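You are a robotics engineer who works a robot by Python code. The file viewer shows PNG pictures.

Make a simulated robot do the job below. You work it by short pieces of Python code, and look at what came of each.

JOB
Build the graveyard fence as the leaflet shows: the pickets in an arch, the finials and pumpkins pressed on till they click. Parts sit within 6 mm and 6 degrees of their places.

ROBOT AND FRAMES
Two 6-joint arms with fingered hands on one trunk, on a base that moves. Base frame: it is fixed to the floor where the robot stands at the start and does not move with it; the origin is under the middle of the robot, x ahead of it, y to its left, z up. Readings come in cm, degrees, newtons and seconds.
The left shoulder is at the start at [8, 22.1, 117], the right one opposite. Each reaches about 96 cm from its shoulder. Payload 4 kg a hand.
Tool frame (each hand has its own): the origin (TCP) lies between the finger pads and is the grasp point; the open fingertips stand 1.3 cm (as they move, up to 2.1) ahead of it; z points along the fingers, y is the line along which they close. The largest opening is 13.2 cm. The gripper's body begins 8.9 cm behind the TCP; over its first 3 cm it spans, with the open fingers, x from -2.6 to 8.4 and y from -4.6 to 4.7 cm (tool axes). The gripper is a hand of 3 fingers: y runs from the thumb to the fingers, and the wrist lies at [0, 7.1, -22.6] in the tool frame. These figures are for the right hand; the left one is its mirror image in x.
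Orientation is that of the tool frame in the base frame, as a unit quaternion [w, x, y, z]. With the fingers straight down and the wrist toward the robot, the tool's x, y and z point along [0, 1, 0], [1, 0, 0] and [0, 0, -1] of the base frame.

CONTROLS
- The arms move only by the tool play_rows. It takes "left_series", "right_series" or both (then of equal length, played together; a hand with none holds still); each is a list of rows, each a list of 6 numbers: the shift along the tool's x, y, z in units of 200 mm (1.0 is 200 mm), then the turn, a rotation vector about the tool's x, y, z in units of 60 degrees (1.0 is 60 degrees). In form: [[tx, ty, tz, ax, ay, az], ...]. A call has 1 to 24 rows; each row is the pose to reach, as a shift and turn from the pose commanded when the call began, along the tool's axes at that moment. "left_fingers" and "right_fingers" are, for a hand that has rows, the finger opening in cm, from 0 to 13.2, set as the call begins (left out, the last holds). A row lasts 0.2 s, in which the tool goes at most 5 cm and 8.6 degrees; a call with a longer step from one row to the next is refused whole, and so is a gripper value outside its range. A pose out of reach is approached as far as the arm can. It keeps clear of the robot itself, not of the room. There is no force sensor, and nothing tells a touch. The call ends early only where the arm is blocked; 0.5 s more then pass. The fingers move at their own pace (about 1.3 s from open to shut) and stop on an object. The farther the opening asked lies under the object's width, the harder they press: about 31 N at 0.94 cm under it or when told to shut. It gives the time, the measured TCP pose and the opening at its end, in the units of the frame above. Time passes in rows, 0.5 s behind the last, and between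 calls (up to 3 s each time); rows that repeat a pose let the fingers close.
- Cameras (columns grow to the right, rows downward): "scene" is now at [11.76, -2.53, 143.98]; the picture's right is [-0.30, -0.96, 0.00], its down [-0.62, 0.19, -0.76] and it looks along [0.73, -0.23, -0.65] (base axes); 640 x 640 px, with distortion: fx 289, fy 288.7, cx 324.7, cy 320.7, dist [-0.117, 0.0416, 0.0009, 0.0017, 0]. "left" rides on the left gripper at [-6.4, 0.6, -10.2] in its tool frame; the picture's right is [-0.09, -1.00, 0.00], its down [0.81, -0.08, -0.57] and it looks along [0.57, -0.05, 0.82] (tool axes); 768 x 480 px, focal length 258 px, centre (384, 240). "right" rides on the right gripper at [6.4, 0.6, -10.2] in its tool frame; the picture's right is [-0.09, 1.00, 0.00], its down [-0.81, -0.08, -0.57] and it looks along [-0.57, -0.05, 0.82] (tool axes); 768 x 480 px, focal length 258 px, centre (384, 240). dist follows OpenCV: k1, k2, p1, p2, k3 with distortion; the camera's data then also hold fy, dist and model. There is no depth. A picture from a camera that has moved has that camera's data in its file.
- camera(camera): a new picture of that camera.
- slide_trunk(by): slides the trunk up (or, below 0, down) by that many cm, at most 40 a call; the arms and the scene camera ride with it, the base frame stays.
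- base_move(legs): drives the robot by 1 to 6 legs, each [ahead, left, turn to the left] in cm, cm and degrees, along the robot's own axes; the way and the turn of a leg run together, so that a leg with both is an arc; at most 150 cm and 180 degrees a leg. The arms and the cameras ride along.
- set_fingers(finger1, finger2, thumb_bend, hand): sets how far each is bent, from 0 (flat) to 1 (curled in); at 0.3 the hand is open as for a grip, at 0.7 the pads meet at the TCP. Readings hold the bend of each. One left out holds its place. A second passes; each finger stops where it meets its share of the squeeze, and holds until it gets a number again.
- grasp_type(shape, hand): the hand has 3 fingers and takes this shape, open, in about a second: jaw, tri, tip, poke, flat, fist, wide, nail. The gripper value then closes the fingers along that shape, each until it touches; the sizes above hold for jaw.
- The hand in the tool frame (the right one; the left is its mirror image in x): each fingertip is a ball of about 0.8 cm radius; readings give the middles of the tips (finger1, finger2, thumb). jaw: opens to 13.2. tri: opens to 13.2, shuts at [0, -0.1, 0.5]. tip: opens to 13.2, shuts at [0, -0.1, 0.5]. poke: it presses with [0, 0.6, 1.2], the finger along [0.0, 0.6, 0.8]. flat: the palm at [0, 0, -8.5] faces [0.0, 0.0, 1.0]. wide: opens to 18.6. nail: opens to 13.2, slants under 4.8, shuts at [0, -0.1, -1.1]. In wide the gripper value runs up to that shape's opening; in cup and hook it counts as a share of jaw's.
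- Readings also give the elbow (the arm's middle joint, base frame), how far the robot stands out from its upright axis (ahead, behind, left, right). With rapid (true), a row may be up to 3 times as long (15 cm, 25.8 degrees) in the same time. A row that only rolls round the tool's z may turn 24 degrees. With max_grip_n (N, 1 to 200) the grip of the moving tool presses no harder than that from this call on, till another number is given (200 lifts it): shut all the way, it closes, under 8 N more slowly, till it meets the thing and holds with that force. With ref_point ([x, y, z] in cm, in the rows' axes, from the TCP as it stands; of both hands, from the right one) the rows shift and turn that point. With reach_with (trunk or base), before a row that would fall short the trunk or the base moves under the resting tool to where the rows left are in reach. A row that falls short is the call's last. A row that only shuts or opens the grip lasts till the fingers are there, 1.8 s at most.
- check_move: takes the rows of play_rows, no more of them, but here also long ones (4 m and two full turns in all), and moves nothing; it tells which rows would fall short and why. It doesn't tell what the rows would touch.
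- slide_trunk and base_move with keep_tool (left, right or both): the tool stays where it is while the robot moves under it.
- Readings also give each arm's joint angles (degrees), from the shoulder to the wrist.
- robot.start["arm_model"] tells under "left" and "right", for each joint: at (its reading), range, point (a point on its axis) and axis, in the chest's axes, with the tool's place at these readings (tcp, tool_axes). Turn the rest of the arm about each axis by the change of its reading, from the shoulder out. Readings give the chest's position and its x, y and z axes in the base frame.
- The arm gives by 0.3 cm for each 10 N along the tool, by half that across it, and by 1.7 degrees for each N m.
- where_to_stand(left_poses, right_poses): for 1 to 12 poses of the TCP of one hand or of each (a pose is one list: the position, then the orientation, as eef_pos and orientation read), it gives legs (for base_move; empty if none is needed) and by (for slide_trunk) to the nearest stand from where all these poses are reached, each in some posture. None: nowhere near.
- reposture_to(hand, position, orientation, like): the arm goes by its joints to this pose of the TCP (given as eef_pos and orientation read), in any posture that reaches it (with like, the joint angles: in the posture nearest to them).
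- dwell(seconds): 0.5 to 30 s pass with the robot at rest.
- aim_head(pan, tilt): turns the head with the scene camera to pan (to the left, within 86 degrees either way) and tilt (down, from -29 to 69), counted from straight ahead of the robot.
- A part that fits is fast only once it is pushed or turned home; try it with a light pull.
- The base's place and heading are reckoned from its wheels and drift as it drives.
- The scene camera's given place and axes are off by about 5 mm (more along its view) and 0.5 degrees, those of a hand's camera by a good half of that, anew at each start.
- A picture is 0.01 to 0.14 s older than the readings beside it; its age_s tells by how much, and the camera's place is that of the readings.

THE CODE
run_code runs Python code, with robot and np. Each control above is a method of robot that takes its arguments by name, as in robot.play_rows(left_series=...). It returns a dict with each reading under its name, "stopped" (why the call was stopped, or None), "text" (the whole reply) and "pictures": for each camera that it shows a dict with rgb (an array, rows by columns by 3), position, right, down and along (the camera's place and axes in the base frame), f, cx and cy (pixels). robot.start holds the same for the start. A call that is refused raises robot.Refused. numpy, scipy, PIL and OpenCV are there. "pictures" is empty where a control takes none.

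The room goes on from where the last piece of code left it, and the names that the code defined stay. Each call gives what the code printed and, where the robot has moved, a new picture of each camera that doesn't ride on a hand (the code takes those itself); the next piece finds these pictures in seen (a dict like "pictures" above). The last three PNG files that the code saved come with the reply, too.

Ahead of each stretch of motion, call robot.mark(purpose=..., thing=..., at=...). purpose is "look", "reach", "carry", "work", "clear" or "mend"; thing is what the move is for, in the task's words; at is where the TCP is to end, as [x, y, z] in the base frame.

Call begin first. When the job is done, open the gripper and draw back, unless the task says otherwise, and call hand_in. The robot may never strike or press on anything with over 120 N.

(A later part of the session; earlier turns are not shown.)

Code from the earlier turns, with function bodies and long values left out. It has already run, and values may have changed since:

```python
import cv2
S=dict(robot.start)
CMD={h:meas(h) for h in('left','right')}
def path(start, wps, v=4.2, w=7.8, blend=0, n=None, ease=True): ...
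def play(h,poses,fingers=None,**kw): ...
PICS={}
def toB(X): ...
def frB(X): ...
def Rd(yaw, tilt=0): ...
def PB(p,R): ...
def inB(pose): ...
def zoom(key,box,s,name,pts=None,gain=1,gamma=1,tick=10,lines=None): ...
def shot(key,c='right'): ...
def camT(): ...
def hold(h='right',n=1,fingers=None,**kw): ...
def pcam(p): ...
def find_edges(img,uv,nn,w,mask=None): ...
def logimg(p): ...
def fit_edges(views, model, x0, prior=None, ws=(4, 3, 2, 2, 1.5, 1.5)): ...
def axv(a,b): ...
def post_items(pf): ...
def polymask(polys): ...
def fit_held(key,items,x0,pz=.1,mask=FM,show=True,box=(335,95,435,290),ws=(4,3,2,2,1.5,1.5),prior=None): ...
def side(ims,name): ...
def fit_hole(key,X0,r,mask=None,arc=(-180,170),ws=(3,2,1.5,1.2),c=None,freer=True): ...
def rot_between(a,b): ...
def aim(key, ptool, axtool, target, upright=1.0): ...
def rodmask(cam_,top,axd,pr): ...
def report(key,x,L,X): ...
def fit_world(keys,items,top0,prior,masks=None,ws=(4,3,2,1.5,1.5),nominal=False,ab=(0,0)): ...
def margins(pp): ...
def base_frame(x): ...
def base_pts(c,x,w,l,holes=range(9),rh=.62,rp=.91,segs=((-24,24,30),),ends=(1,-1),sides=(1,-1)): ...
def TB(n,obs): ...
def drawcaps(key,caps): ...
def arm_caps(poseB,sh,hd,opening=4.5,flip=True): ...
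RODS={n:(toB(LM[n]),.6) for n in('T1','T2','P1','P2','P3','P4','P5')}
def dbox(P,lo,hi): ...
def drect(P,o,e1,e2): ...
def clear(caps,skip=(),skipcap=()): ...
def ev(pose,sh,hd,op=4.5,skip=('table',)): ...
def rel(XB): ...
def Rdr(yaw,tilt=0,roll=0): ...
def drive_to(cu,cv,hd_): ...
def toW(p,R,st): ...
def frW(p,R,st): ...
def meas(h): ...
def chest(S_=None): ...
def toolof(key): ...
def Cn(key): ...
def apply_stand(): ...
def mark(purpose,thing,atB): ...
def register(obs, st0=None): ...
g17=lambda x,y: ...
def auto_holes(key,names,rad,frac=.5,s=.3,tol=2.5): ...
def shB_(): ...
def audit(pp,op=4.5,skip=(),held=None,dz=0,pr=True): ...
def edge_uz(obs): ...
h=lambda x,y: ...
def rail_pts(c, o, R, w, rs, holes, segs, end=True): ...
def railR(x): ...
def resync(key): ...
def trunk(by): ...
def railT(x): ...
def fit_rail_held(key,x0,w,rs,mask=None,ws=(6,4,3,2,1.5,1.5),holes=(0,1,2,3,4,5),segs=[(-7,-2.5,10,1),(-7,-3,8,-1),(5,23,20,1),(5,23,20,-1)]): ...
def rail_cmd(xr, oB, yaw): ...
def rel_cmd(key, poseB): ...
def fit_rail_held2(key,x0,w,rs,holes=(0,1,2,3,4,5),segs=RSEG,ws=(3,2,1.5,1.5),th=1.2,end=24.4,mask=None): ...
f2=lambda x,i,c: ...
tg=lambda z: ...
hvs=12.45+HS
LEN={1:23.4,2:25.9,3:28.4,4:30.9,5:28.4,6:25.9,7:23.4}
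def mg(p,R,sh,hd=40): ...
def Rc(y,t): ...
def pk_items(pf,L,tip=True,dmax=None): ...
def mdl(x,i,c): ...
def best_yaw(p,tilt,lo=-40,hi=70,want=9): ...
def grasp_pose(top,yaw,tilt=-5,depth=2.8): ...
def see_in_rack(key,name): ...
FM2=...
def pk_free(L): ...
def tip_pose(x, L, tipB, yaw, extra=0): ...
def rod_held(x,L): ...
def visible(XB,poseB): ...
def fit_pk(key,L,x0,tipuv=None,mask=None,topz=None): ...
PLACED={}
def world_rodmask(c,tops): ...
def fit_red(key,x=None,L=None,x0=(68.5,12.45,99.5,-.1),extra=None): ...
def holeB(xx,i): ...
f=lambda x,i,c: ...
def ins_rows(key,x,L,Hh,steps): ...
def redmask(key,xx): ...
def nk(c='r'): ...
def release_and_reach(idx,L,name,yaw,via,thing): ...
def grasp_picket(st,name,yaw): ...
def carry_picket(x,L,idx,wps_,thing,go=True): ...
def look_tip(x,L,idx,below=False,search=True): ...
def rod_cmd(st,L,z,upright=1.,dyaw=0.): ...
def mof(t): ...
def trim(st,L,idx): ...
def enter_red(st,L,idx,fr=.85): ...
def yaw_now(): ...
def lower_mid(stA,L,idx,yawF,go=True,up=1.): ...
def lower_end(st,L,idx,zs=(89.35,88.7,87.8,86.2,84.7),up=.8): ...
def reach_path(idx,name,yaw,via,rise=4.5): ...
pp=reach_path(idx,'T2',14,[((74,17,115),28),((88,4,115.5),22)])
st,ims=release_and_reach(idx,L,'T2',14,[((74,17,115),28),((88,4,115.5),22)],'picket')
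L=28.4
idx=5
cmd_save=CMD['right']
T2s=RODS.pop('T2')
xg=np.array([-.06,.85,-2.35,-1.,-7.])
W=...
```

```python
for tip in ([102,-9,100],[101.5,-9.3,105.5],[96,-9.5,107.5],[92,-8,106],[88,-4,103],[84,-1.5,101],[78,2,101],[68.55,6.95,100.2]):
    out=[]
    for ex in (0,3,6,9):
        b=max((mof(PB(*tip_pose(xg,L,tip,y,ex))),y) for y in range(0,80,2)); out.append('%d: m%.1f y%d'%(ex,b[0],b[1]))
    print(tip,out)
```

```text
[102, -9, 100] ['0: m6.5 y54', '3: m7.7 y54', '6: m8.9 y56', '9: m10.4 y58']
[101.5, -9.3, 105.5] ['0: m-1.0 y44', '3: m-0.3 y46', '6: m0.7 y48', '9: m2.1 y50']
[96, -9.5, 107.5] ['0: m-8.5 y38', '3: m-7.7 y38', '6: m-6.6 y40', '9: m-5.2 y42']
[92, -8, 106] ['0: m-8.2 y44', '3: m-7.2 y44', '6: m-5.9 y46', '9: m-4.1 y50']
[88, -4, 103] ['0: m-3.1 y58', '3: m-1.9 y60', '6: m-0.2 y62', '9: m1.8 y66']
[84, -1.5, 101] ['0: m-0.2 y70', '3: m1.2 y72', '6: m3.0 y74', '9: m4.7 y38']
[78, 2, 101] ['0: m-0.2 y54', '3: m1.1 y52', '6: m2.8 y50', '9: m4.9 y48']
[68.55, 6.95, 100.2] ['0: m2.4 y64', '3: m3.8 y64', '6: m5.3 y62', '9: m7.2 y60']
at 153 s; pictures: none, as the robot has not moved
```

```python
def dry(top,yawg,L,idx,W,name,xg=np.array([-.06,.85,-2.35,-1.,-7.])):
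    cs=CMD['right']; r_=RODS.pop(name); CMD['right']=PB(*grasp_pose(top,yawg,-5.7))
    try: carry_picket(xg,L,idx,W,'picket',go=False)
    finally: CMD['right']=cs; RODS[name]=r_
W=[([101,-14.5,89.5],14,1),([96,-16.3,91],17,2),([91,-13,93],23,3),([88.5,-6.5,95],32,4),([84,-1.8,97],42,5),([76,2.7,100],54,6),([68.55,6.95,100.3],62,3)]
dry(st[1][:3],14,L,idx,W,'T2')
```

```text
0 [102.27  -9.07 110.62] m 11 D 49.2 [  25.  106.  -12.  -84. -161.] [(4.9, 'P4', 'rod'), (5.1, 'P5', 'rod')]
1 [102.27  -9.07 112.43] m 10 D 48.3 [  25.  108.  -12.  -87. -162.] [(4.9, 'P4', 'rod'), (5.1, 'P5', 'rod')]
2 [102.04 -11.65 114.35] m 7 D 46.1 [  27.  113.  -11.  -91. -165.] [(4.3, 'P5', 'rod'), (5.9, 'P4', 'rod')]
3 [100.93 -14.73 115.6 ] m 4 D 43.4 [  30.  118.  -10.  -94. -168.] [(4.1, 'P5', 'rod'), (7.4, 'fin1', 'rod2')]
4 [ 97.72 -16.01 116.46] m 3 D 39.7 [  29.  125.  -10.  -96. -169.] [(3.2, 'P5', 'rod'), (7.6, 'P4', 'rod2')]
5 [ 94.46 -16.43 117.38] m 2 D 36.4 [  27.  132.  -10.  -97. -170.] [(3.4, 'P5', 'rod2'), (6.8, 'leaf', 'rod')]
6 [ 91.34 -14.56 118.47] m 3 D 34.4 [  21.  135.  -11. -100. -169.] [(3.7, 'P5', 'rod2'), (4.1, 'leaf', 'rod')]
7 [ 89.51 -11.97 119.49] m 4 D 33.9 [  16.  136.  -12. -101. -168.] [(4.4, 'leaf', 'rod'), (4.7, 'P5', 'rod2')]
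8 [ 88.23  -8.71 120.46] m 4 D 34.5 [  11.  135.  -13. -102. -168.] [(5.0, 'lanR', 'rod2'), (5.6, 'P4', 'rod2')]
9 [ 86.48  -5.98 121.46] m 4 D 34.7 [   6.  135.  -13. -103. -168.] [(5.4, 'lanR', 'rod2'), (7.4, 'P3', 'rod2')]
10 [ 83.87  -3.77 122.5 ] m 3 D 34.4 [   1.  135.  -13. -105. -169.] [(6.5, 'lanR', 'rod2'), (7.6, 'lanL', 'rod2')]
11 [ 81.1   -2.04 123.67] m 3 D 33.8 [  -5.  136.  -14. -107. -169.] [(5.4, 'lanL', 'rod2'), (8.3, 'lanR', 'rod2')]
12 [ 78.05  -0.72 125.  ] m 3 D 33.1 [ -10.  138.  -15. -109. -169.] [(5.1, 'lanL', 'rod2'), (8.7, 'rail2', 'rod2')]
13 [ 75.05   0.74 125.86] m 3 D 33.0 [ -15.  138.  -15. -110. -169.] [(5.8, 'rail2', 'rod2'), (6.5, 'lanL', 'rod2')]
14 [ 72.27   2.68 126.1 ] m 4 D 34.4 [ -20.  135.  -16. -111. -168.] [(2.8, 'rail2', 'rod2'), (8.3, 'F4', 'rod2')]
15 [ 69.58   4.95 126.24] m 3 D 36.4 [ -24.  132.  -16. -112. -168.] [(0.7, 'rail2', 'rod2'), (5.5, 'F4', 'rod2')]
16 [ 68.28   6.19 126.26] m 3 D 37.6 [ -26.  129.  -16. -112. -167.] [(0.7, 'rail2', 'rod2'), (4.3, 'F4', 'rod2')]
rows 17 min margin 2.0 worst (0.7, 'rail2', 'rod2')
at 153 s; pictures: none, as the robot has not moved
```

```python
x,I=grasp_picket(st,'T2',14); side([I],'a.png')
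```

```text
right t 153.8 at [ 99.   -27.31 106.6 ] dev [-0.03 -0.12  0.08] rot dev [-0.37  0.12 -0.05] open 2.19 chest z 157.85
right t 155.4 at [ 98.98 -27.32 106.61] dev [-0.05 -0.13  0.09] rot dev [-0.37  0.12 -0.05] open 0.0 chest z 157.85
[[1.16, 0.49, 0.48], [-1.16, 1.02, 0.5], [-0.07, -0.69, 0.36]] [0.71, 0.69, 0.7]
r63 top in tool [-0.01  0.79 -2.32] tilt x,y [-0.51 -6.45] sd [0.06 0.01 0.07 0.13 0.06] med 0.15
at 155 s; pictures: scene, a.png
```

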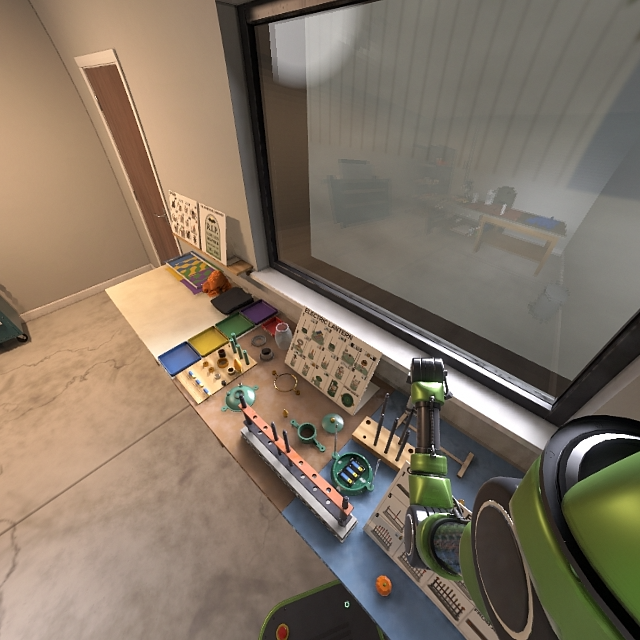

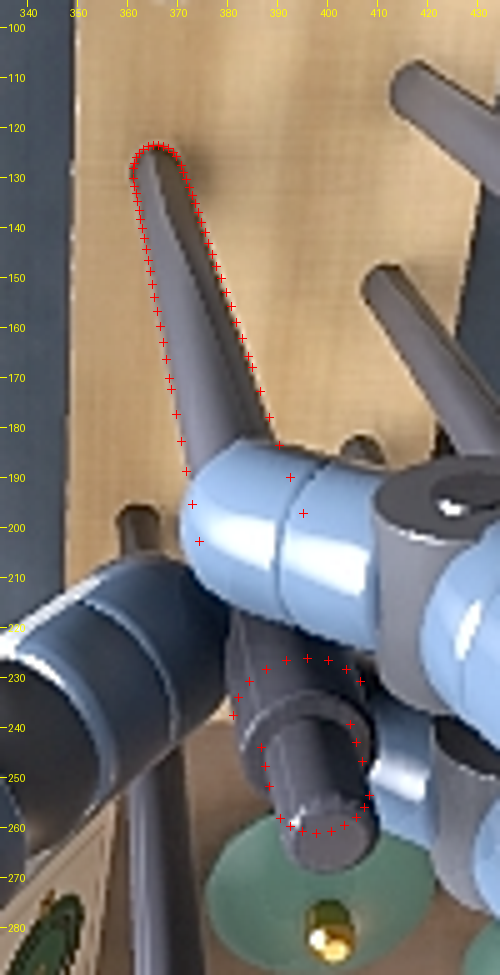

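```python
GX=[0.]
def fit_pk(key,L,x0,tipuv=None,mask=None,topz=None):
    ct=pcam(camT()); x0=np.array(x0,float)
    it=[('arc',.1,.39,110,250,9),('sil',.35,.9,.39,1,3),('sil',.35,.9,.39,-1,3),('arc',1.22,.6,-70,70,9),('sil',5,10,.6,1,6),('sil',5,10,.6,-1,6),('sil',10.5,L-.5,.6,1,18),('sil',10.5,L-.5,.6,-1,18),('arc',L-.1,.58,-70,70,12)]
    z0=x0[2] if topz is None else topz
    def pr(x):
        a=axv(x[3],x[4]); g=x[:3]+a*(.42-x[2])/a[2]; return [(x[2]-z0)/.07,(g[0]-GX[0])/.15]
    return fit_held(key,it,x0,mask=FM2 if mask is None else mask|FM2,ws=(3,2.5,2,1.5,1.2,1.2),prior=pr)
GX[0]=-.22
x,I=fit_pk('r63',st[1][2]-83.5,[-.25,.75,-2.35,0,-6.4],topz=-2.35); side([I],'a.png'); print(st[1])
```

```text
r63 top in tool [-0.42  0.84 -2.37] tilt x,y [ 0.47 -6.54] sd [0.06 0.02 0.08 0.13 0.06] med 0.09
[101.92  -9.06 109.03  -0.2    0.16]
at 155 s; pictures: a.png
```

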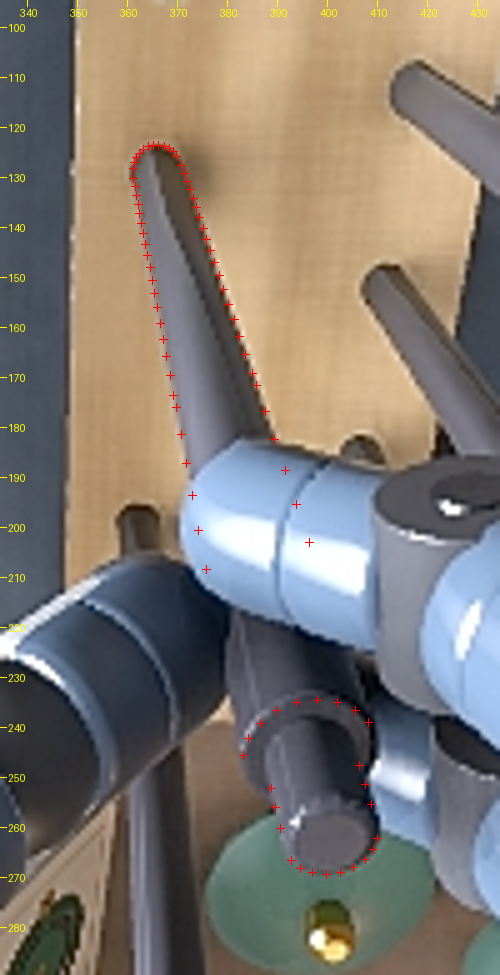

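```python
mark('carry','picket',[68.5,hvs[idx],80.7+L-2.35])
g0,R0=inB(CMD['right']); play('right',[PB(g0+[0,0,z],R0) for z in(.7,2.2)]); print(S['right_fingertips'],S['right_bend'])
k=nk(); shot(k); x2,I2=fit_pk(k,st[1][2]-83.5+2.2,x,topz=-2.4); side([I,I2],'a.png')
```

```text
right t 156.3 at [ 99.   -27.3  108.89] dev [-0.03 -0.11  0.17] rot dev [-0.28  0.04 -0.05] open 0.0 chest z 157.85
[[1.16, 0.49, 0.48], [-1.16, 1.02, 0.5], [-0.07, -0.69, 0.36]] [0.71, 0.69, 0.7]
r64 top in tool [-0.4   0.86 -2.39] tilt x,y [ 0.62 -6.62] sd [0.05 0.02 0.06 0.11 0.07] med 0.09
at 156 s; pictures: scene, a.png
```

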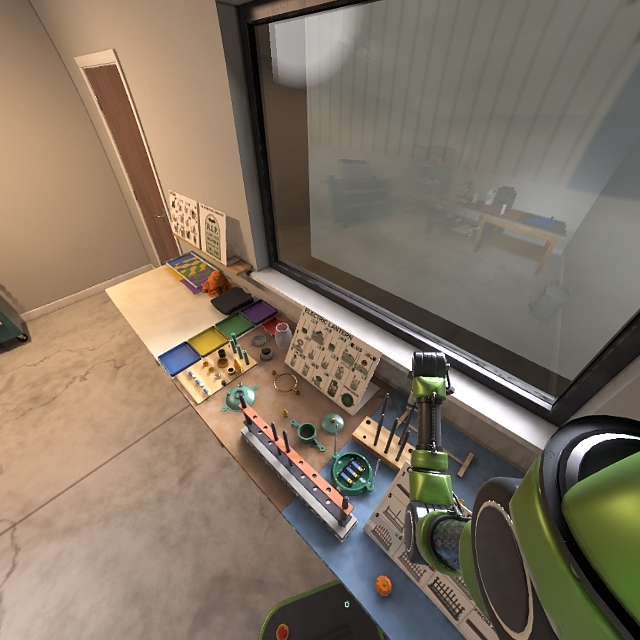

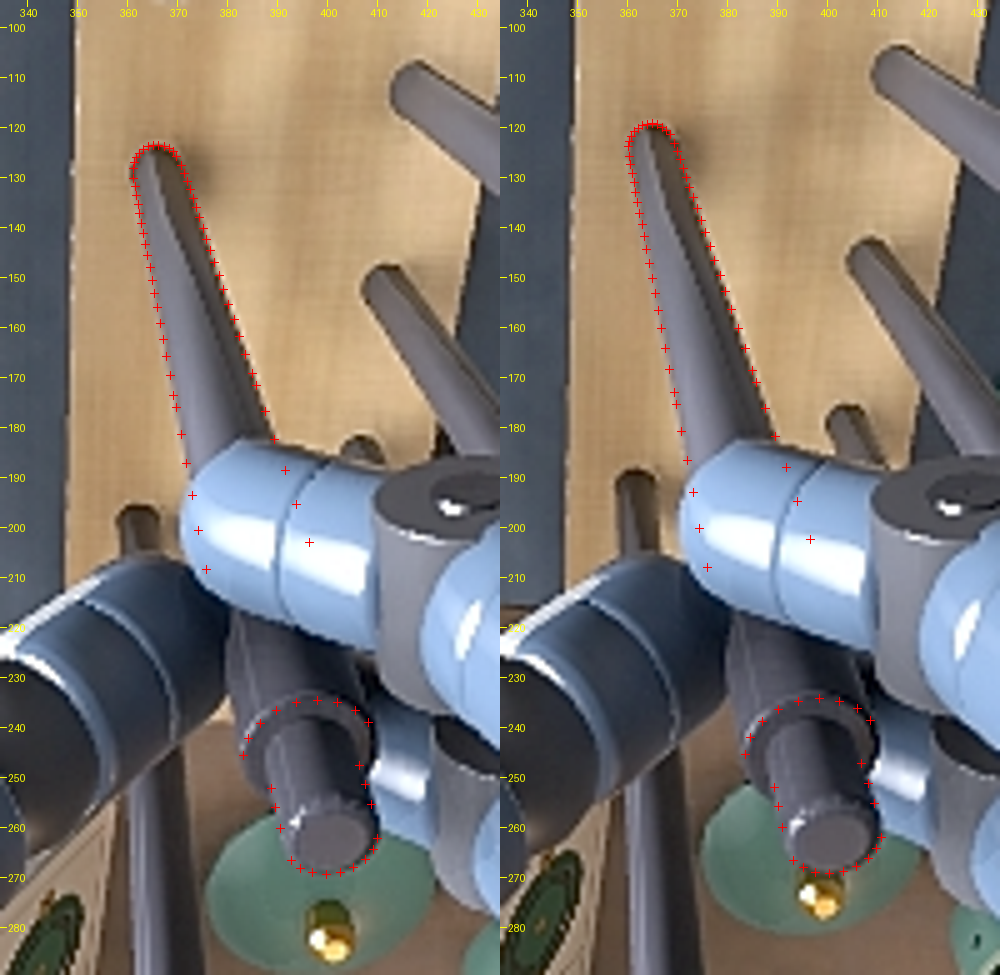

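```python
def carry_picket(x,L,idx,wps_,thing,go=True,lifted=0):
    x=np.array(x); x[3]=min(x[3],0.4)-.4
    g0,R0=inB(CMD['right']); g0=g0-[0,0,lifted]; pp=[PB(g0+[0,0,z],R0) for z in(.7,2,4) if z>lifted+.3]
    pp+=path(pp[-1],[PB(g0+[0,0,6],R0)]+[PB(*tip_pose(x,L,*w)) for w in wps_],v=3.6,ease=True)
    m,w=audit(pp[2:],.3,skip=('table','rack'),held=rod_held(x,L),pr=not go)
    if not go: return
    assert m>1.5 and w[0]>.85
    mark('carry',thing,[68.5,hvs[idx],80.7+L-2.35])
    play('right',pp); print(S['right_fingertips'])
    return x
W=[([101,-14.5,89.5],13,1),([96,-16.3,91],16,2),([91,-13,93],22,3),([88.5,-6.5,95],31,4),([84,-1.8,97],41,5),([76,2.7,100.3],53,6),([68.55,6.95,100.6],62,3)]
x=carry_picket(x2,L,idx,W,'picket',lifted=2.2)
GX[0]=-.35
st1,ims=look_tip(x,L,idx); side(ims,'a.png')
```

```text
rows 15 min margin 2.8 worst (1.0, 'rail2', 'rod2')
right t 160.3 at [ 68.48  -6.12 126.5 ] dev [-0.03  0.15 -0.02] rot dev [-0.23  0.07 -0.1 ] open 0.0 chest z 157.99
[[1.16, 0.49, 0.48], [-1.16, 1.02, 0.61], [-0.07, -0.69, 0.36]]
r65 red rail [68.55 12.37 99.55  0.06] sd [0.01 0.02 0.05 0.04] med 0.23
r65 top in tool [-0.55  0.87 -2.36] tilt x,y [ 2.85 -6.96] sd [0.05 0.01 0.06 0.11 0.05] med 0.16
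tip [ 69.74   6.48 100.55] hole [68.55  6.87 99.55] tip-hole [ 1.19 -0.39  1.  ] lean of foot u,v deg [4.13 1.44]
at 160 s; pictures: scene, a.png
```

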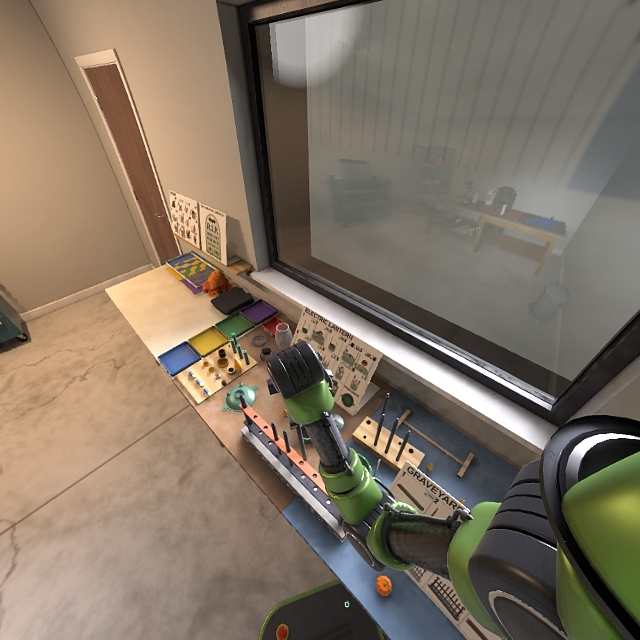

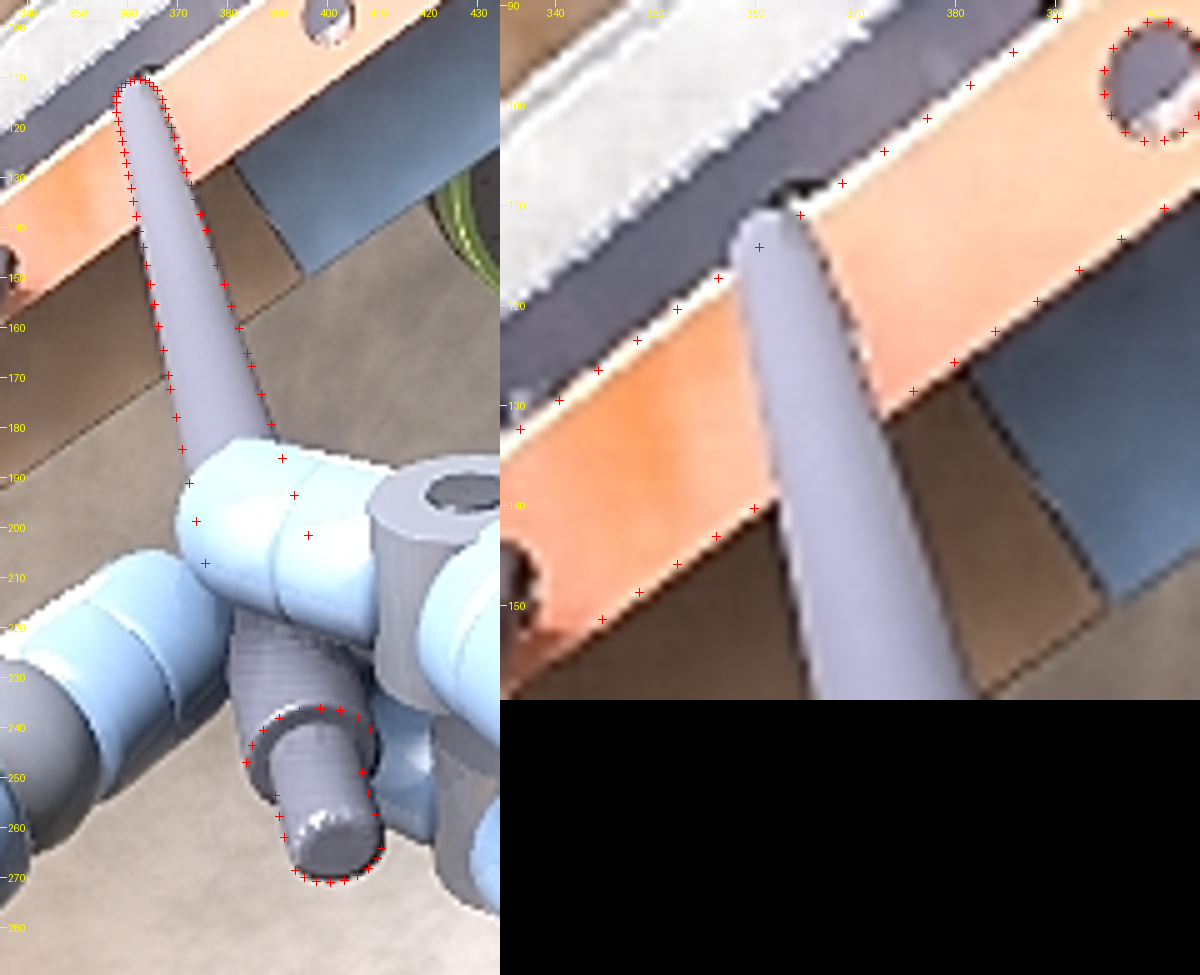

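```python
def shift_tip(st,L,idx,h=.5):
    t=rod_cmd(st,L,st[2][2]+h,0); print('margin %.1f'%mof(t)); assert mof(t)>.8
    play('right',path(CMD['right'],[t],n=2))
    return look_tip(st[1],L,idx)
st2,ims=shift_tip(st1,L,idx); side(ims,'a.png')
```

```text
margin 4.4
right t 161.2 at [ 67.28  -5.61 126.1 ] dev [-0.13  0.08  0.08] rot dev [-0.12  0.04  0.  ] open 0.0 chest z 157.99
r66 red rail [68.51 12.5  99.57  0.07] sd [0.01 0.02 0.05 0.04] med 0.33
r66 top in tool [-0.54  0.88 -2.35] tilt x,y [ 2.68 -7.21] sd [0.05 0.01 0.06 0.12 0.06] med 0.16
tip [ 68.49   7.15 100.16] hole [68.52  7.   99.57] tip-hole [-0.03  0.15  0.59] lean of foot u,v deg [4.   1.85]
at 161 s; pictures: scene, a.png
```

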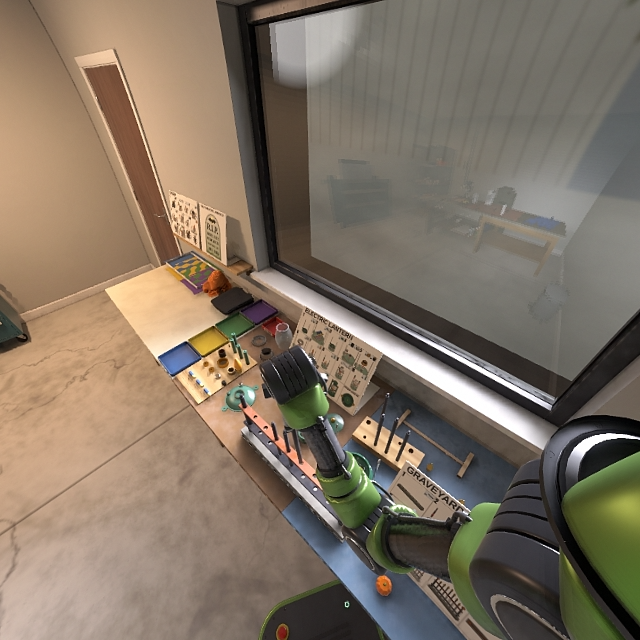

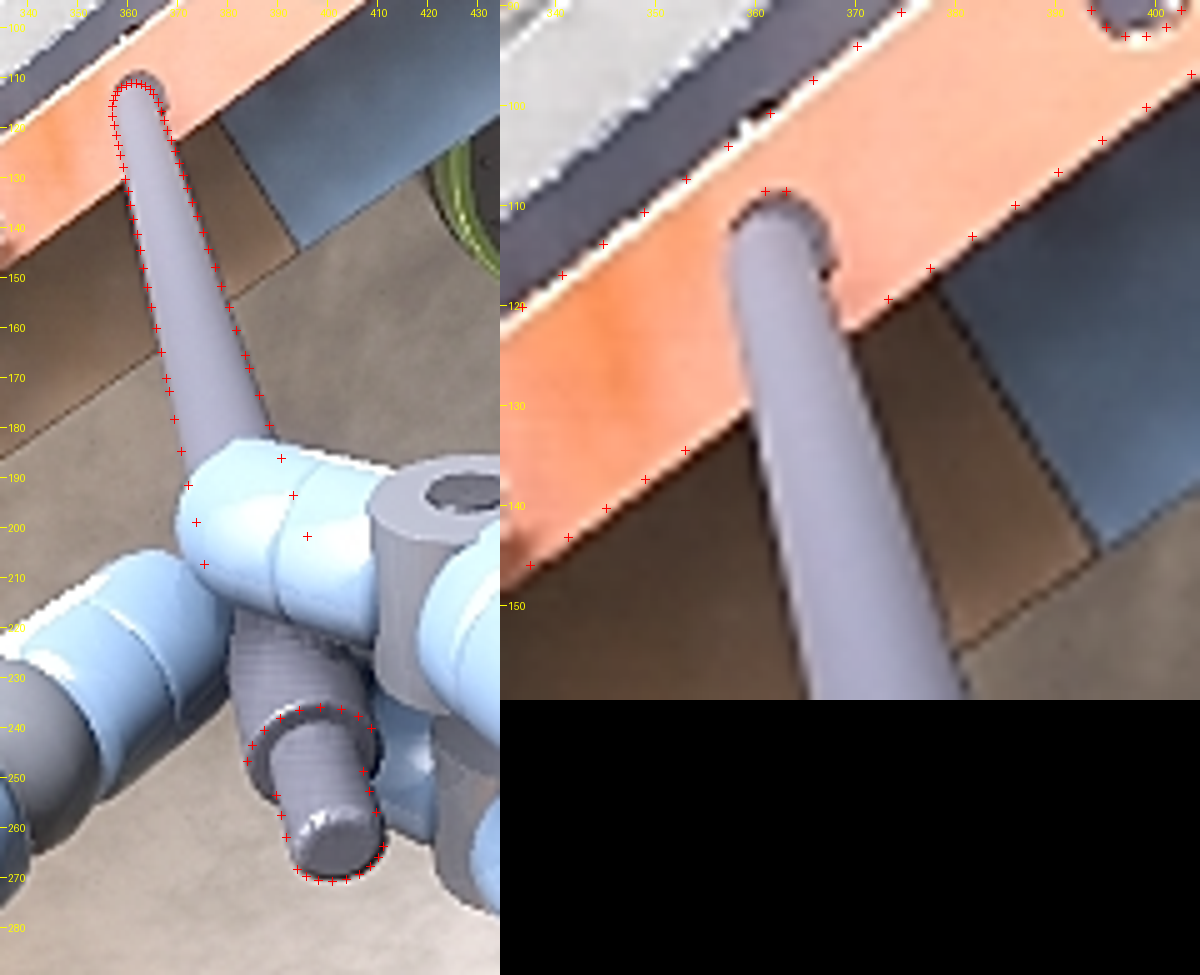

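```python
def rod_cmd2(st,L,z,upright=1.,dyaw=0.):
    # as rod_cmd, but the rod's point at the red rail is kept on the hole
    k,x,Hh=st; p,R=rod_cmd(st,L,z,upright,dyaw); pa,Ra=toolof(k); Rc_=PICS[k]['cmd'][1]
    a=R@Rc_.T@Ra@axv(*x[3:]); d=max(0,Hh[2]-.5-z)
    return p+np.r_[a[:2]*d,0],R
def thread(st,L,idx,yawF,go=True,fr=.85):
    z0=st[2][2]; dy=yawF-yaw_now()
    Z_=[(z0+.3,0,0),(z0,0,0),(z0-.6,0,0),(z0-1.6,.1,0.03),(96.3,.35,.15),(94.5,.65,.35),(92.7,.9,.6),(91.2,1,.82),(90.2,1,.96),(89.65,1,1)]
    pp=[rod_cmd2(st,L,z,u_,dy*f_) for z,u_,f_ in Z_]
    e=(pp[0][0]-PICS[st[0]]['cmd'][0])*[1,1,0]*(1-fr); pp=[(p-e,R) for p,R in pp]
    m,w=audit(pp,.3,skip=('table',),pr=not go)
    if not go: return
    assert m>1. and w[0]>.7
    play('right',pp[:4])
    k=nk(); shot(k); x2,I=fit_pk(k,L-3,st[1],topz=st[1][2],mask=None)
    # has the rod been pushed up in the grip?
    a,b=[PICS[q]['rgb'][225:285,375:420].astype(float).mean(2) for q in(st[0],k)]
    sft=cv2.phaseCorrelate(a,b)[0]; print('peg shift px',sft)
    if abs(sft[1])>2.5: return None,[I]
    play('right',pp[4:])
    return look_tip(st[1],L,idx,below=True,search=False)
thread(st2,L,idx,30,go=False)
```

```text
0 [ 67.37   6.34 125.73] m 5 D 37.4 [ -26.  130.  -15. -110. -165.] [(13.6, 'F4', 'thc'), (14.5, 'postR', 'elbow')]
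1 [ 67.37   6.34 125.43] m 5 D 37.5 [ -26.  130.  -15. -110. -165.] [(13.3, 'F4', 'thc'), (14.5, 'postR', 'elbow')]
2 [ 67.37   6.34 124.83] m 6 D 37.6 [ -26.  129.  -15. -109. -165.] [(12.7, 'F4', 'thc'), (14.6, 'postR', 'elbow')]
3 [ 67.62   6.44 123.84] m 8 D 38.1 [ -26.  128.  -15. -107. -164.] [(11.8, 'F4', 'thc'), (14.8, 'postR', 'elbow')]
4 [ 68.15   6.63 122.18] m 10 D 39.1 [ -25.  127.  -15. -105. -161.] [(10.1, 'F4', 'thc'), (14.7, 'postR', 'fore1')]
5 [ 68.71   6.8  120.39] m 11 D 40.3 [ -24.  124.  -17. -104. -155.] [(8.5, 'F4', 'thc'), (13.7, 'F3', 'thc')]
6 [ 69.11   6.88 118.59] m 12 D 41.5 [ -23.  122.  -20. -103. -148.] [(7.0, 'F4', 'thc'), (12.5, 'F3', 'thc')]
7 [ 69.25   6.86 117.08] m 12 D 42.4 [ -24.  120.  -23. -103. -141.] [(5.9, 'F4', 'thc'), (11.6, 'F3', 'thc')]
8 [ 69.25   6.8  116.08] m 12 D 42.9 [ -24.  119.  -25. -103. -137.] [(5.3, 'F4', 'thc'), (11.2, 'F3', 'thc')]
9 [ 69.25   6.78 115.53] m 12 D 43.2 [ -24.  119.  -26. -103. -136.] [(5.0, 'F4', 'f2c'), (10.9, 'F3', 'thc')]
rows 10 min margin 4.8 worst (5.0, 'F4', 'f2c')
at 161 s; pictures: none, as the robot has not moved
```

```python
st3,ims=thread(st2,L,idx,30); side(ims,'a.png')
```

```text
rows 10 min margin 4.8 worst (5.0, 'F4', 'f2c')
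right t 163.0 at [ 67.6   -5.73 123.93] dev [-0.08  0.02  0.09] rot dev [ 0.38 -0.12 -0.11] open 0.0 chest z 157.99
r67 top in tool [-0.55  0.86 -2.35] tilt x,y [ 3.16 -6.83] sd [0.05 0.01 0.06 0.12 0.06] med 0.18
peg shift px (0.25551822671015145, 0.09515592433416131)
right t 164.7 at [ 69.42  -5.73 115.57] dev [ 0.08 -0.02  0.04] rot dev [-0.07  0.12 -0.21] open 0.0 chest z 157.99
r68 red rail [ 68.74  12.48 100.54  -0.06] sd [0.03 0.03 0.16 0.09] med 0.08
r68 top in tool [-0.48  0.88 -2.37] tilt x,y [-3.54 -6.7 ] sd [0.07 0.02 0.07 0.99 0.23] med 0.14
tip [66.86  9.29 89.7 ] hole [ 68.73   6.98 100.54] tip-hole [ -1.87   2.31 -10.85] lean of foot u,v deg [-3.59  4.9 ]
at 165 s; pictures: scene, a.png
```

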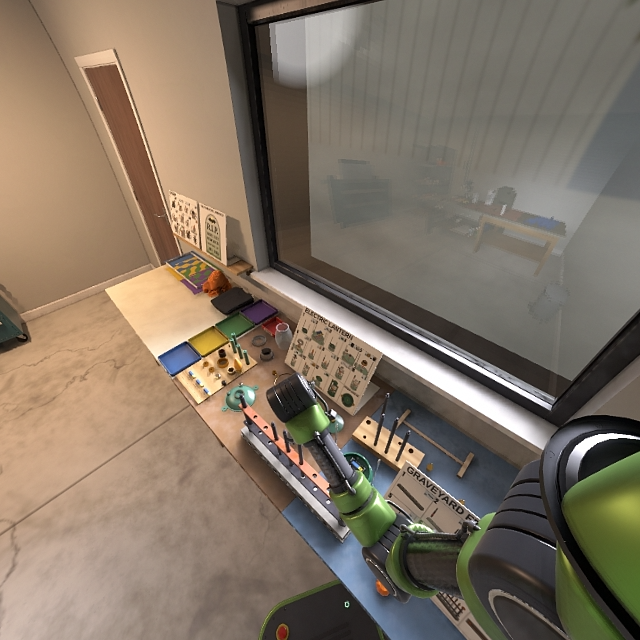

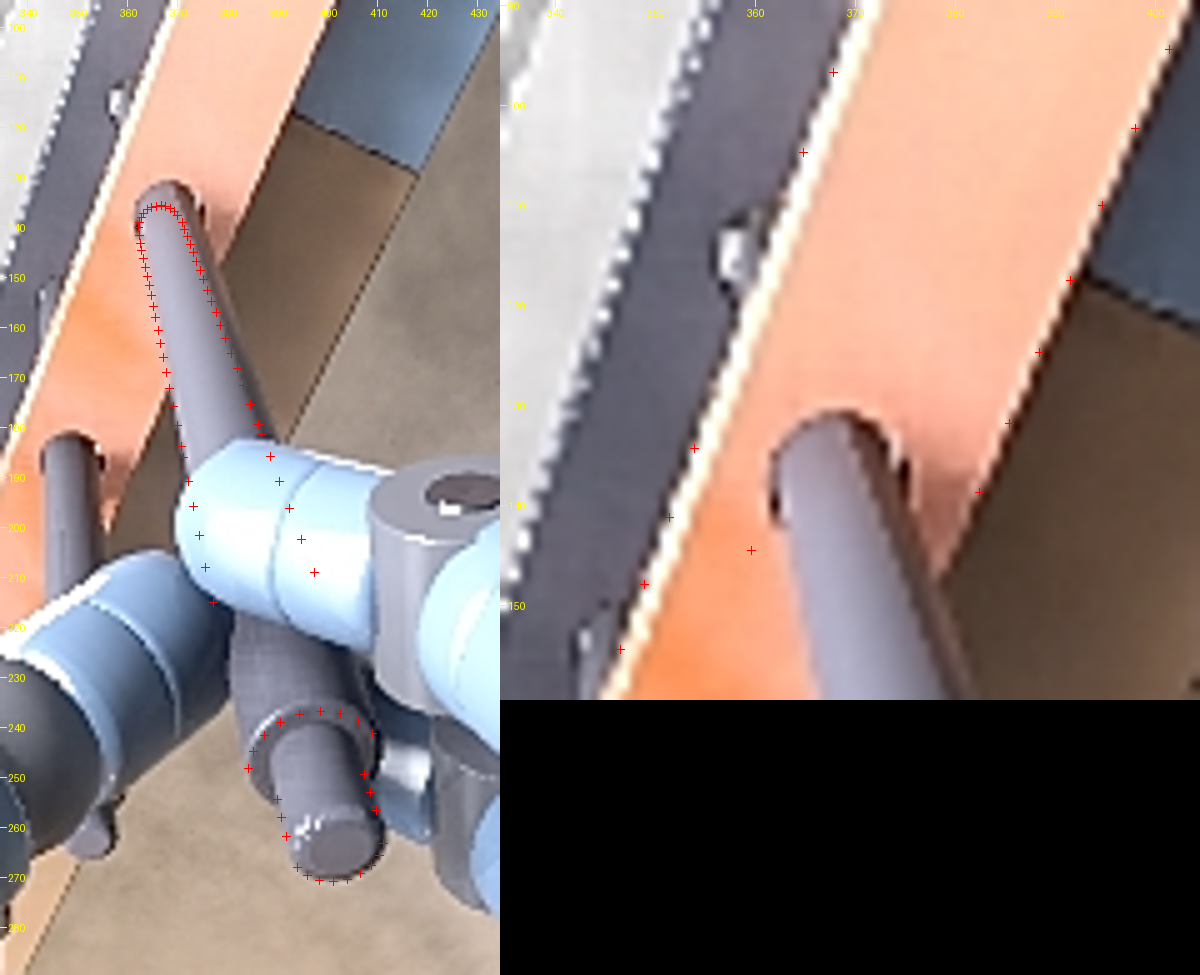

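```python
k='r68'; pa,Ra=toolof(k); xx_=st2[1]
print('top',toB(pa+Ra@xx_[:3])); report(k,xx_,L,frB([68.53,6.95,99.5]))
```

```text
top [ 68.61   6.91 117.92]
tip [68.56  6.81 89.52] hole [68.53  6.95 99.5 ] tip-hole [ 0.03 -0.14 -9.98] lean of foot u,v deg [-0.09 -0.2 ]
at 165 s; pictures: none, as the robot has not moved
```

```python
def pegshift(k0,k1):
    a,b=[PICS[q]['rgb'][225:285,375:420].astype(float).mean(2) for q in(k0,k1)]
    return np.array(cv2.phaseCorrelate(a,b)[0])
def finish_picket(st,L,idx,up=.5):
    k0=st[0]
    k=lower_end(st,L,idx,zs=(89.35,88.7,87.8),up=up); s=pegshift(k0,k); print('shift',s)
    if abs(s[1])<2.5:
        k=lower_end(st,L,idx,zs=(86.2,84.7,83.95,83.2,82.2,81.2,80.6),up=up); print('shift',pegshift(k0,k),'tcp',inB(meas('right'))[0])
    return [zoom(k,(335,90,435,290),5,None),zoom(k0,(335,90,435,290),5,None)]
stB=('r68',st2[1],np.array([68.55,6.9,99.5]))
side(finish_picket(stB,L,idx),'a.png')
```

```text
rows 3 min margin 12.8 worst (4.1, 'F4', 'f2c')
right t 165.7 at [ 69.31  -5.54 114.  ] dev [-0.01  0.12  0.19] rot dev [-0.16  0.18 -0.21] open 0.0 chest z 157.99
shift [0.65 0.1 ]
rows 7 min margin 17.6 worst (3.7, 'F4', 'f2c')
right t 167.4 at [ 69.32  -5.67 106.8 ] dev [ 0.01 -0.01  0.19] rot dev [-0.15  0.18 -0.05] open 0.0 chest z 157.99
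shift [0.52 0.05] tcp [ 69.22   6.82 106.8 ]
at 167 s; pictures: scene, a.png
```

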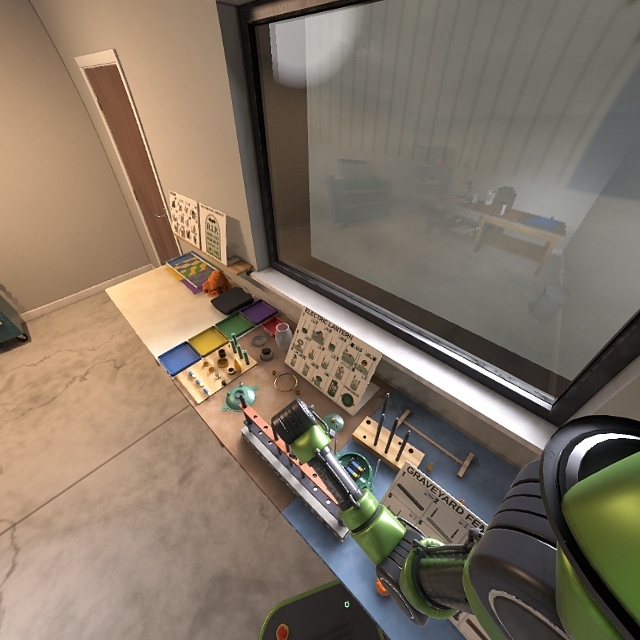

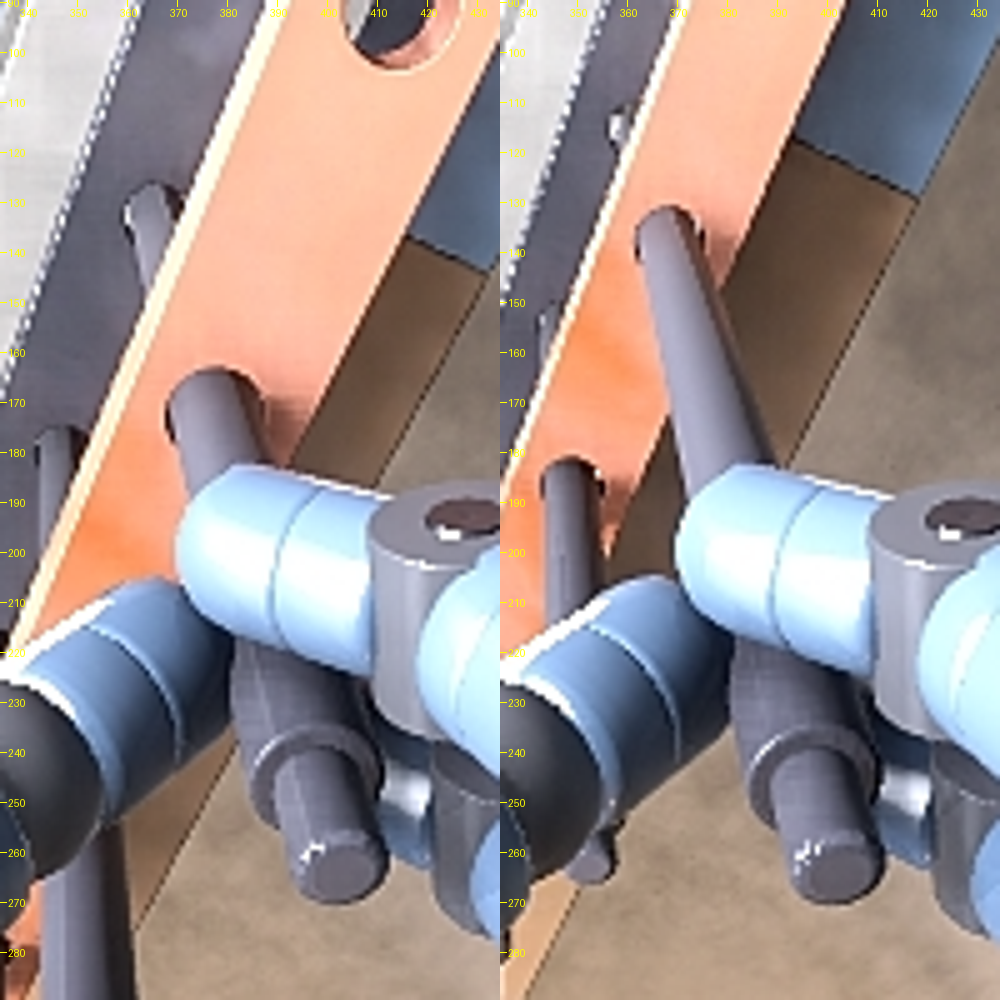

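```python
def release_and_reach(idx,L,name,yaw,via,thing,xh=None,rise=4.5):
    if name:
        pp=reach_path(idx,name,yaw,via,rise)
        m,w=audit(pp,3.0,skip=('table','rail2'),pr=False); assert m>2 and w[0]>.7
    mark('clear','picket',inB(CMD['right'])[0]+[0,0,6])
    hold(fingers=3.0); k=nk(); shot(k)
    top=np.array([68.53,hvs[idx],80.7+L]); pa,Ra=toolof(k)
    best=None
    for d in ([0,0,0],[0,.15,0],[0,-.15,0],[0,.3,0]):
        t0=toB(pa+Ra@xh[:3])+d; t0[2]=top[2]
        x,P_=fit_world([k],[('arc',.1,.39,110,250,9),('sil',.35,.9,.39,1,3),('sil',.35,.9,.39,-1,3),('arc',1.22,.6,-70,70,9),('sil',1.6,top[2]-100,.6,1,14),('sil',1.6,top[2]-100,.6,-1,14)],t0,lambda x:[(x[2]-top[2])/.1,x[3]/.3,x[4]/.3],nominal=True,ws=(5,4,3,2,1.5,1.2))
        if abs(x[2]-top[2])<.25: break
    I=zoom(k,(335,95,435,290),5,None,pts=P_[0])
    PLACED[idx]=top; RODS['F%d'%idx]=(top,.6)
    if name is None: return None,[I]
    m,w=audit(pp[3:],3.0,skip=('table',),pr=False); assert w[0]>.7
    mark('reach',thing,grasp_pose(RODS[name][0],yaw,-5.5)[0])
    play('right',pp); k=nk(); shot(k)
    xk,I2=see_in_rack(k,name)
    return (k,xk),[I,I2]
print(ev(grasp_pose(RODS['P2'][0],22,-5.7),*shB_(),2.2,('P2',)))
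st,ims=release_and_reach(idx,L,'P2',22,[((74,6.3,114),29),((88,3,114),26)],'picket',xh=st2[1]); side(ims,'a.png')
```

```text
(14.0, (2.5, 'P3', 'f1b'))
rows 10 min margin 11.6 worst (3.7, 'F4', 'thc')
right t 168.9 at [ 69.33  -5.68 106.79] dev [ 0.02 -0.02  0.18] rot dev [-0.06  0.11 -0.06] open 2.95 chest z 157.99
['r71'] top [ 68.28   7.07 109.23] lean u,v [-0.2  -0.21] sd [0.05 0.06 0.07 0.38 0.45] med 0.15
rows 7 min margin 11.6 worst (3.7, 'P2', 'thc')
right t 172.1 at [100.09 -18.14 111.32] dev [-0.09  0.    0.05] rot dev [ 0.14 -0.1  -0.04] open 2.92 chest z 158.02
['r72'] top [101.34   0.19 106.48] lean u,v [-0.2   0.15] sd [0.02 0.03 0.05 0.08 0.1 ] med 0.11
at 172 s; pictures: scene, a.png
```

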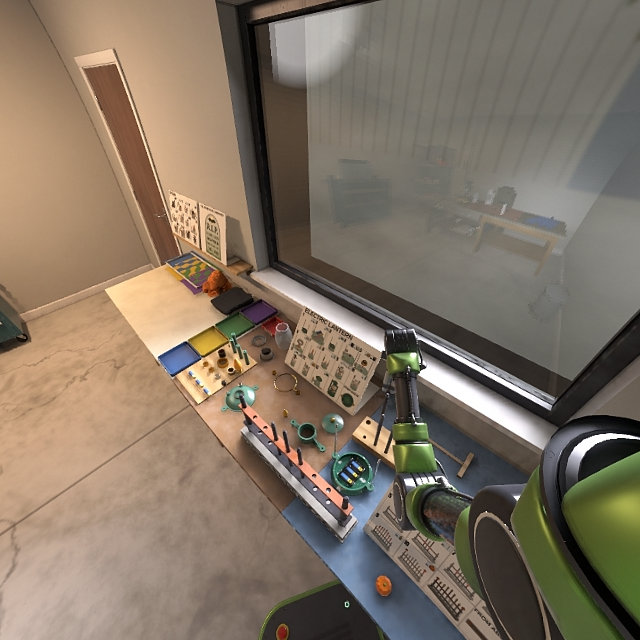

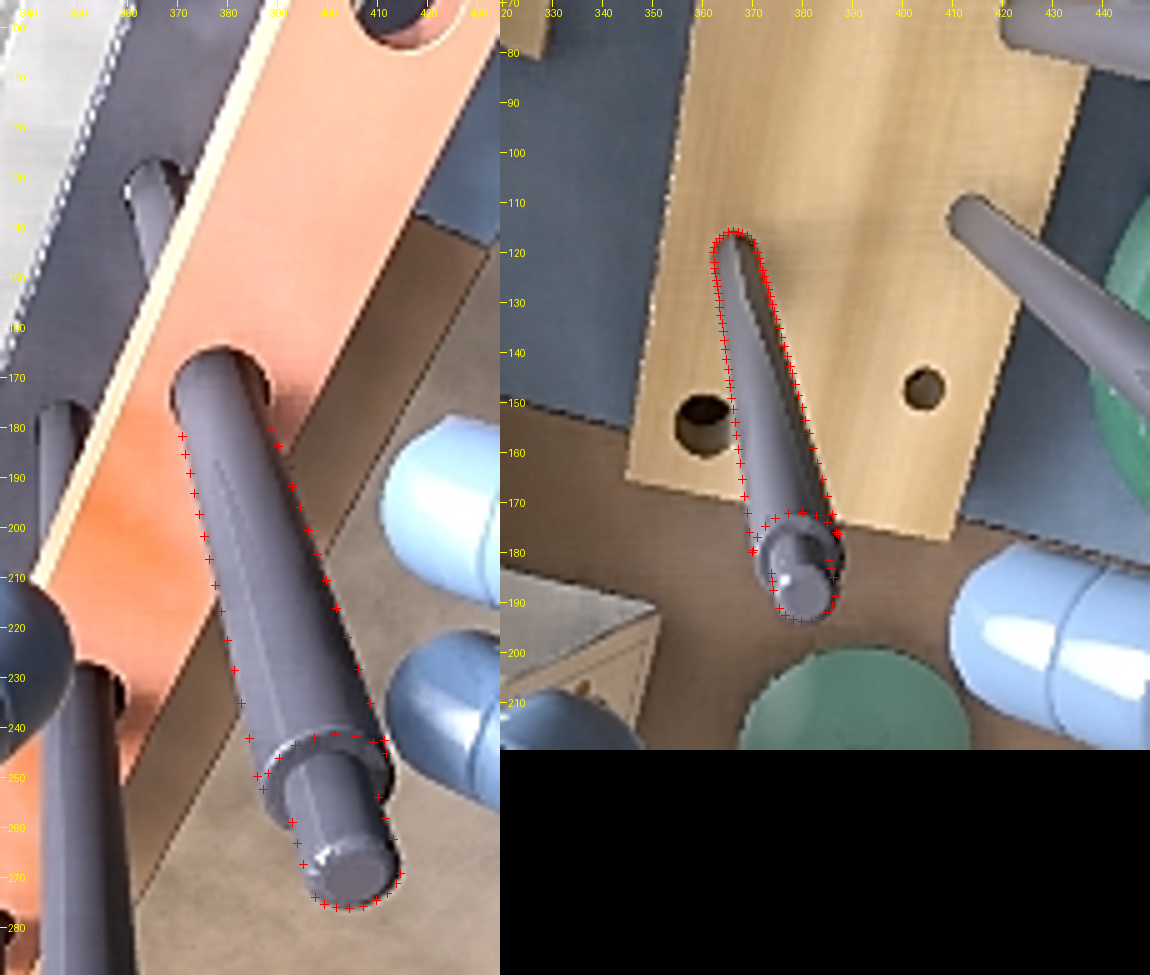

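```python
L=25.9; idx=2
W=[([98.5,4.5,89.5],24,0),([92,8.5,92.5],28,0),([85,14,97],34,0),([76,20.5,100.6],40,0),([68.55,hvs[idx],100.6],42,0)]
dry(st[1][:3],22,L,idx,W,'P2')
GX[0]=0
x,I=grasp_picket(st,'P2',22); side([I],'a.png')
```

```text
0 [101.7    0.22 108.07] m 13 D 55.2 [  16.   92.  -12.  -77. -159.] [(5.0, 'P3', 'rod'), (5.8, 'P4', 'f1b')]
1 [101.7    0.22 109.89] m 12 D 54.3 [  16.   94.  -12.  -80. -160.] [(5.0, 'P3', 'rod'), (6.9, 'P4', 'f1b')]
2 [100.58   2.3  111.88] m 13 D 54.3 [  14.   94.  -13.  -83. -159.] [(5.4, 'P3', 'rod'), (9.1, 'P4', 'f1c')]
3 [ 98.5    5.17 113.35] m 15 D 54.7 [  10.   94.  -15.  -86. -157.] [(6.8, 'P3', 'rod'), (9.1, 'lantern', 'rod2')]
4 [ 95.71   6.9  114.61] m 16 D 53.8 [   6.   96.  -16.  -89. -156.] [(7.9, 'lantern', 'rod2'), (8.2, 'P3', 'rod')]
5 [ 92.72   8.54 115.87] m 17 D 53.0 [   2.   98.  -17.  -91. -155.] [(7.7, 'lantern', 'rod2'), (8.6, 'lanL', 'rod')]
6 [ 90.2   10.43 117.44] m 17 D 52.7 [  -1.   98.  -18.  -94. -155.] [(7.1, 'lanL', 'rod2'), (9.4, 'lantern', 'rod2')]
7 [ 87.78  12.42 119.12] m 18 D 52.7 [  -5.   98.  -18.  -96. -154.] [(6.8, 'lanL', 'rod2'), (11.6, 'lantern', 'rod2')]
8 [ 85.28  14.4  120.59] m 18 D 53.0 [  -8.   98.  -19.  -97. -154.] [(7.7, 'lanL', 'rod2'), (13.8, 'lantern', 'rod2')]
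9 [ 82.68  16.46 122.02] m 16 D 53.5 [ -11.   96.  -20.  -99. -153.] [(9.6, 'lanL', 'rod2'), (11.7, 'rail2', 'rod2')]
10 [ 79.99  18.53 123.33] m 15 D 54.3 [ -15.   94.  -20. -100. -152.] [(9.0, 'rail2', 'rod2'), (9.8, 'F3', 'rod2')]
11 [ 77.17  20.4  124.04] m 15 D 55.2 [ -18.   92.  -21. -100. -151.] [(6.4, 'rail2', 'rod2'), (7.2, 'F3', 'rod2')]
12 [ 74.11  21.92 124.07] m 15 D 56.1 [ -21.   90.  -22. -100. -149.] [(3.5, 'rail2', 'rod2'), (5.1, 'F3', 'rod2')]
13 [ 70.78  23.19 124.07] m 15 D 56.9 [ -25.   88.  -23. -100. -146.] [(1.1, 'rail2', 'rod2'), (4.1, 'F3', 'rod2')]
14 [ 69.04  23.74 124.07] m 15 D 57.3 [ -27.   87.  -24. -100. -145.] [(1.0, 'rail2', 'rod2'), (4.3, 'F3', 'rod2')]
rows 15 min margin 12.3 worst (1.0, 'rail2', 'rod2')
right t 173.3 at [ 99.97 -18.06 104.11] dev [-0.15 -0.04  0.  ] rot dev [-0.19 -0.08 -0.09] open 2.28 chest z 158.02
right t 174.8 at [ 99.99 -18.04 104.13] dev [-0.13 -0.02  0.02] rot dev [-0.19 -0.08 -0.09] open 0.01 chest z 158.01
[[1.16, 0.97, 0.53], [-1.18, 0.56, 0.56], [0.05, -0.92, 0.4]] [0.69, 0.71, 0.7]
r73 top in tool [-0.29  0.65 -2.39] tilt x,y [ 0.65 -6.07] sd [0.07 0.02 0.09 0.16 0.06] med 0.09
at 175 s; pictures: scene, a.png
```

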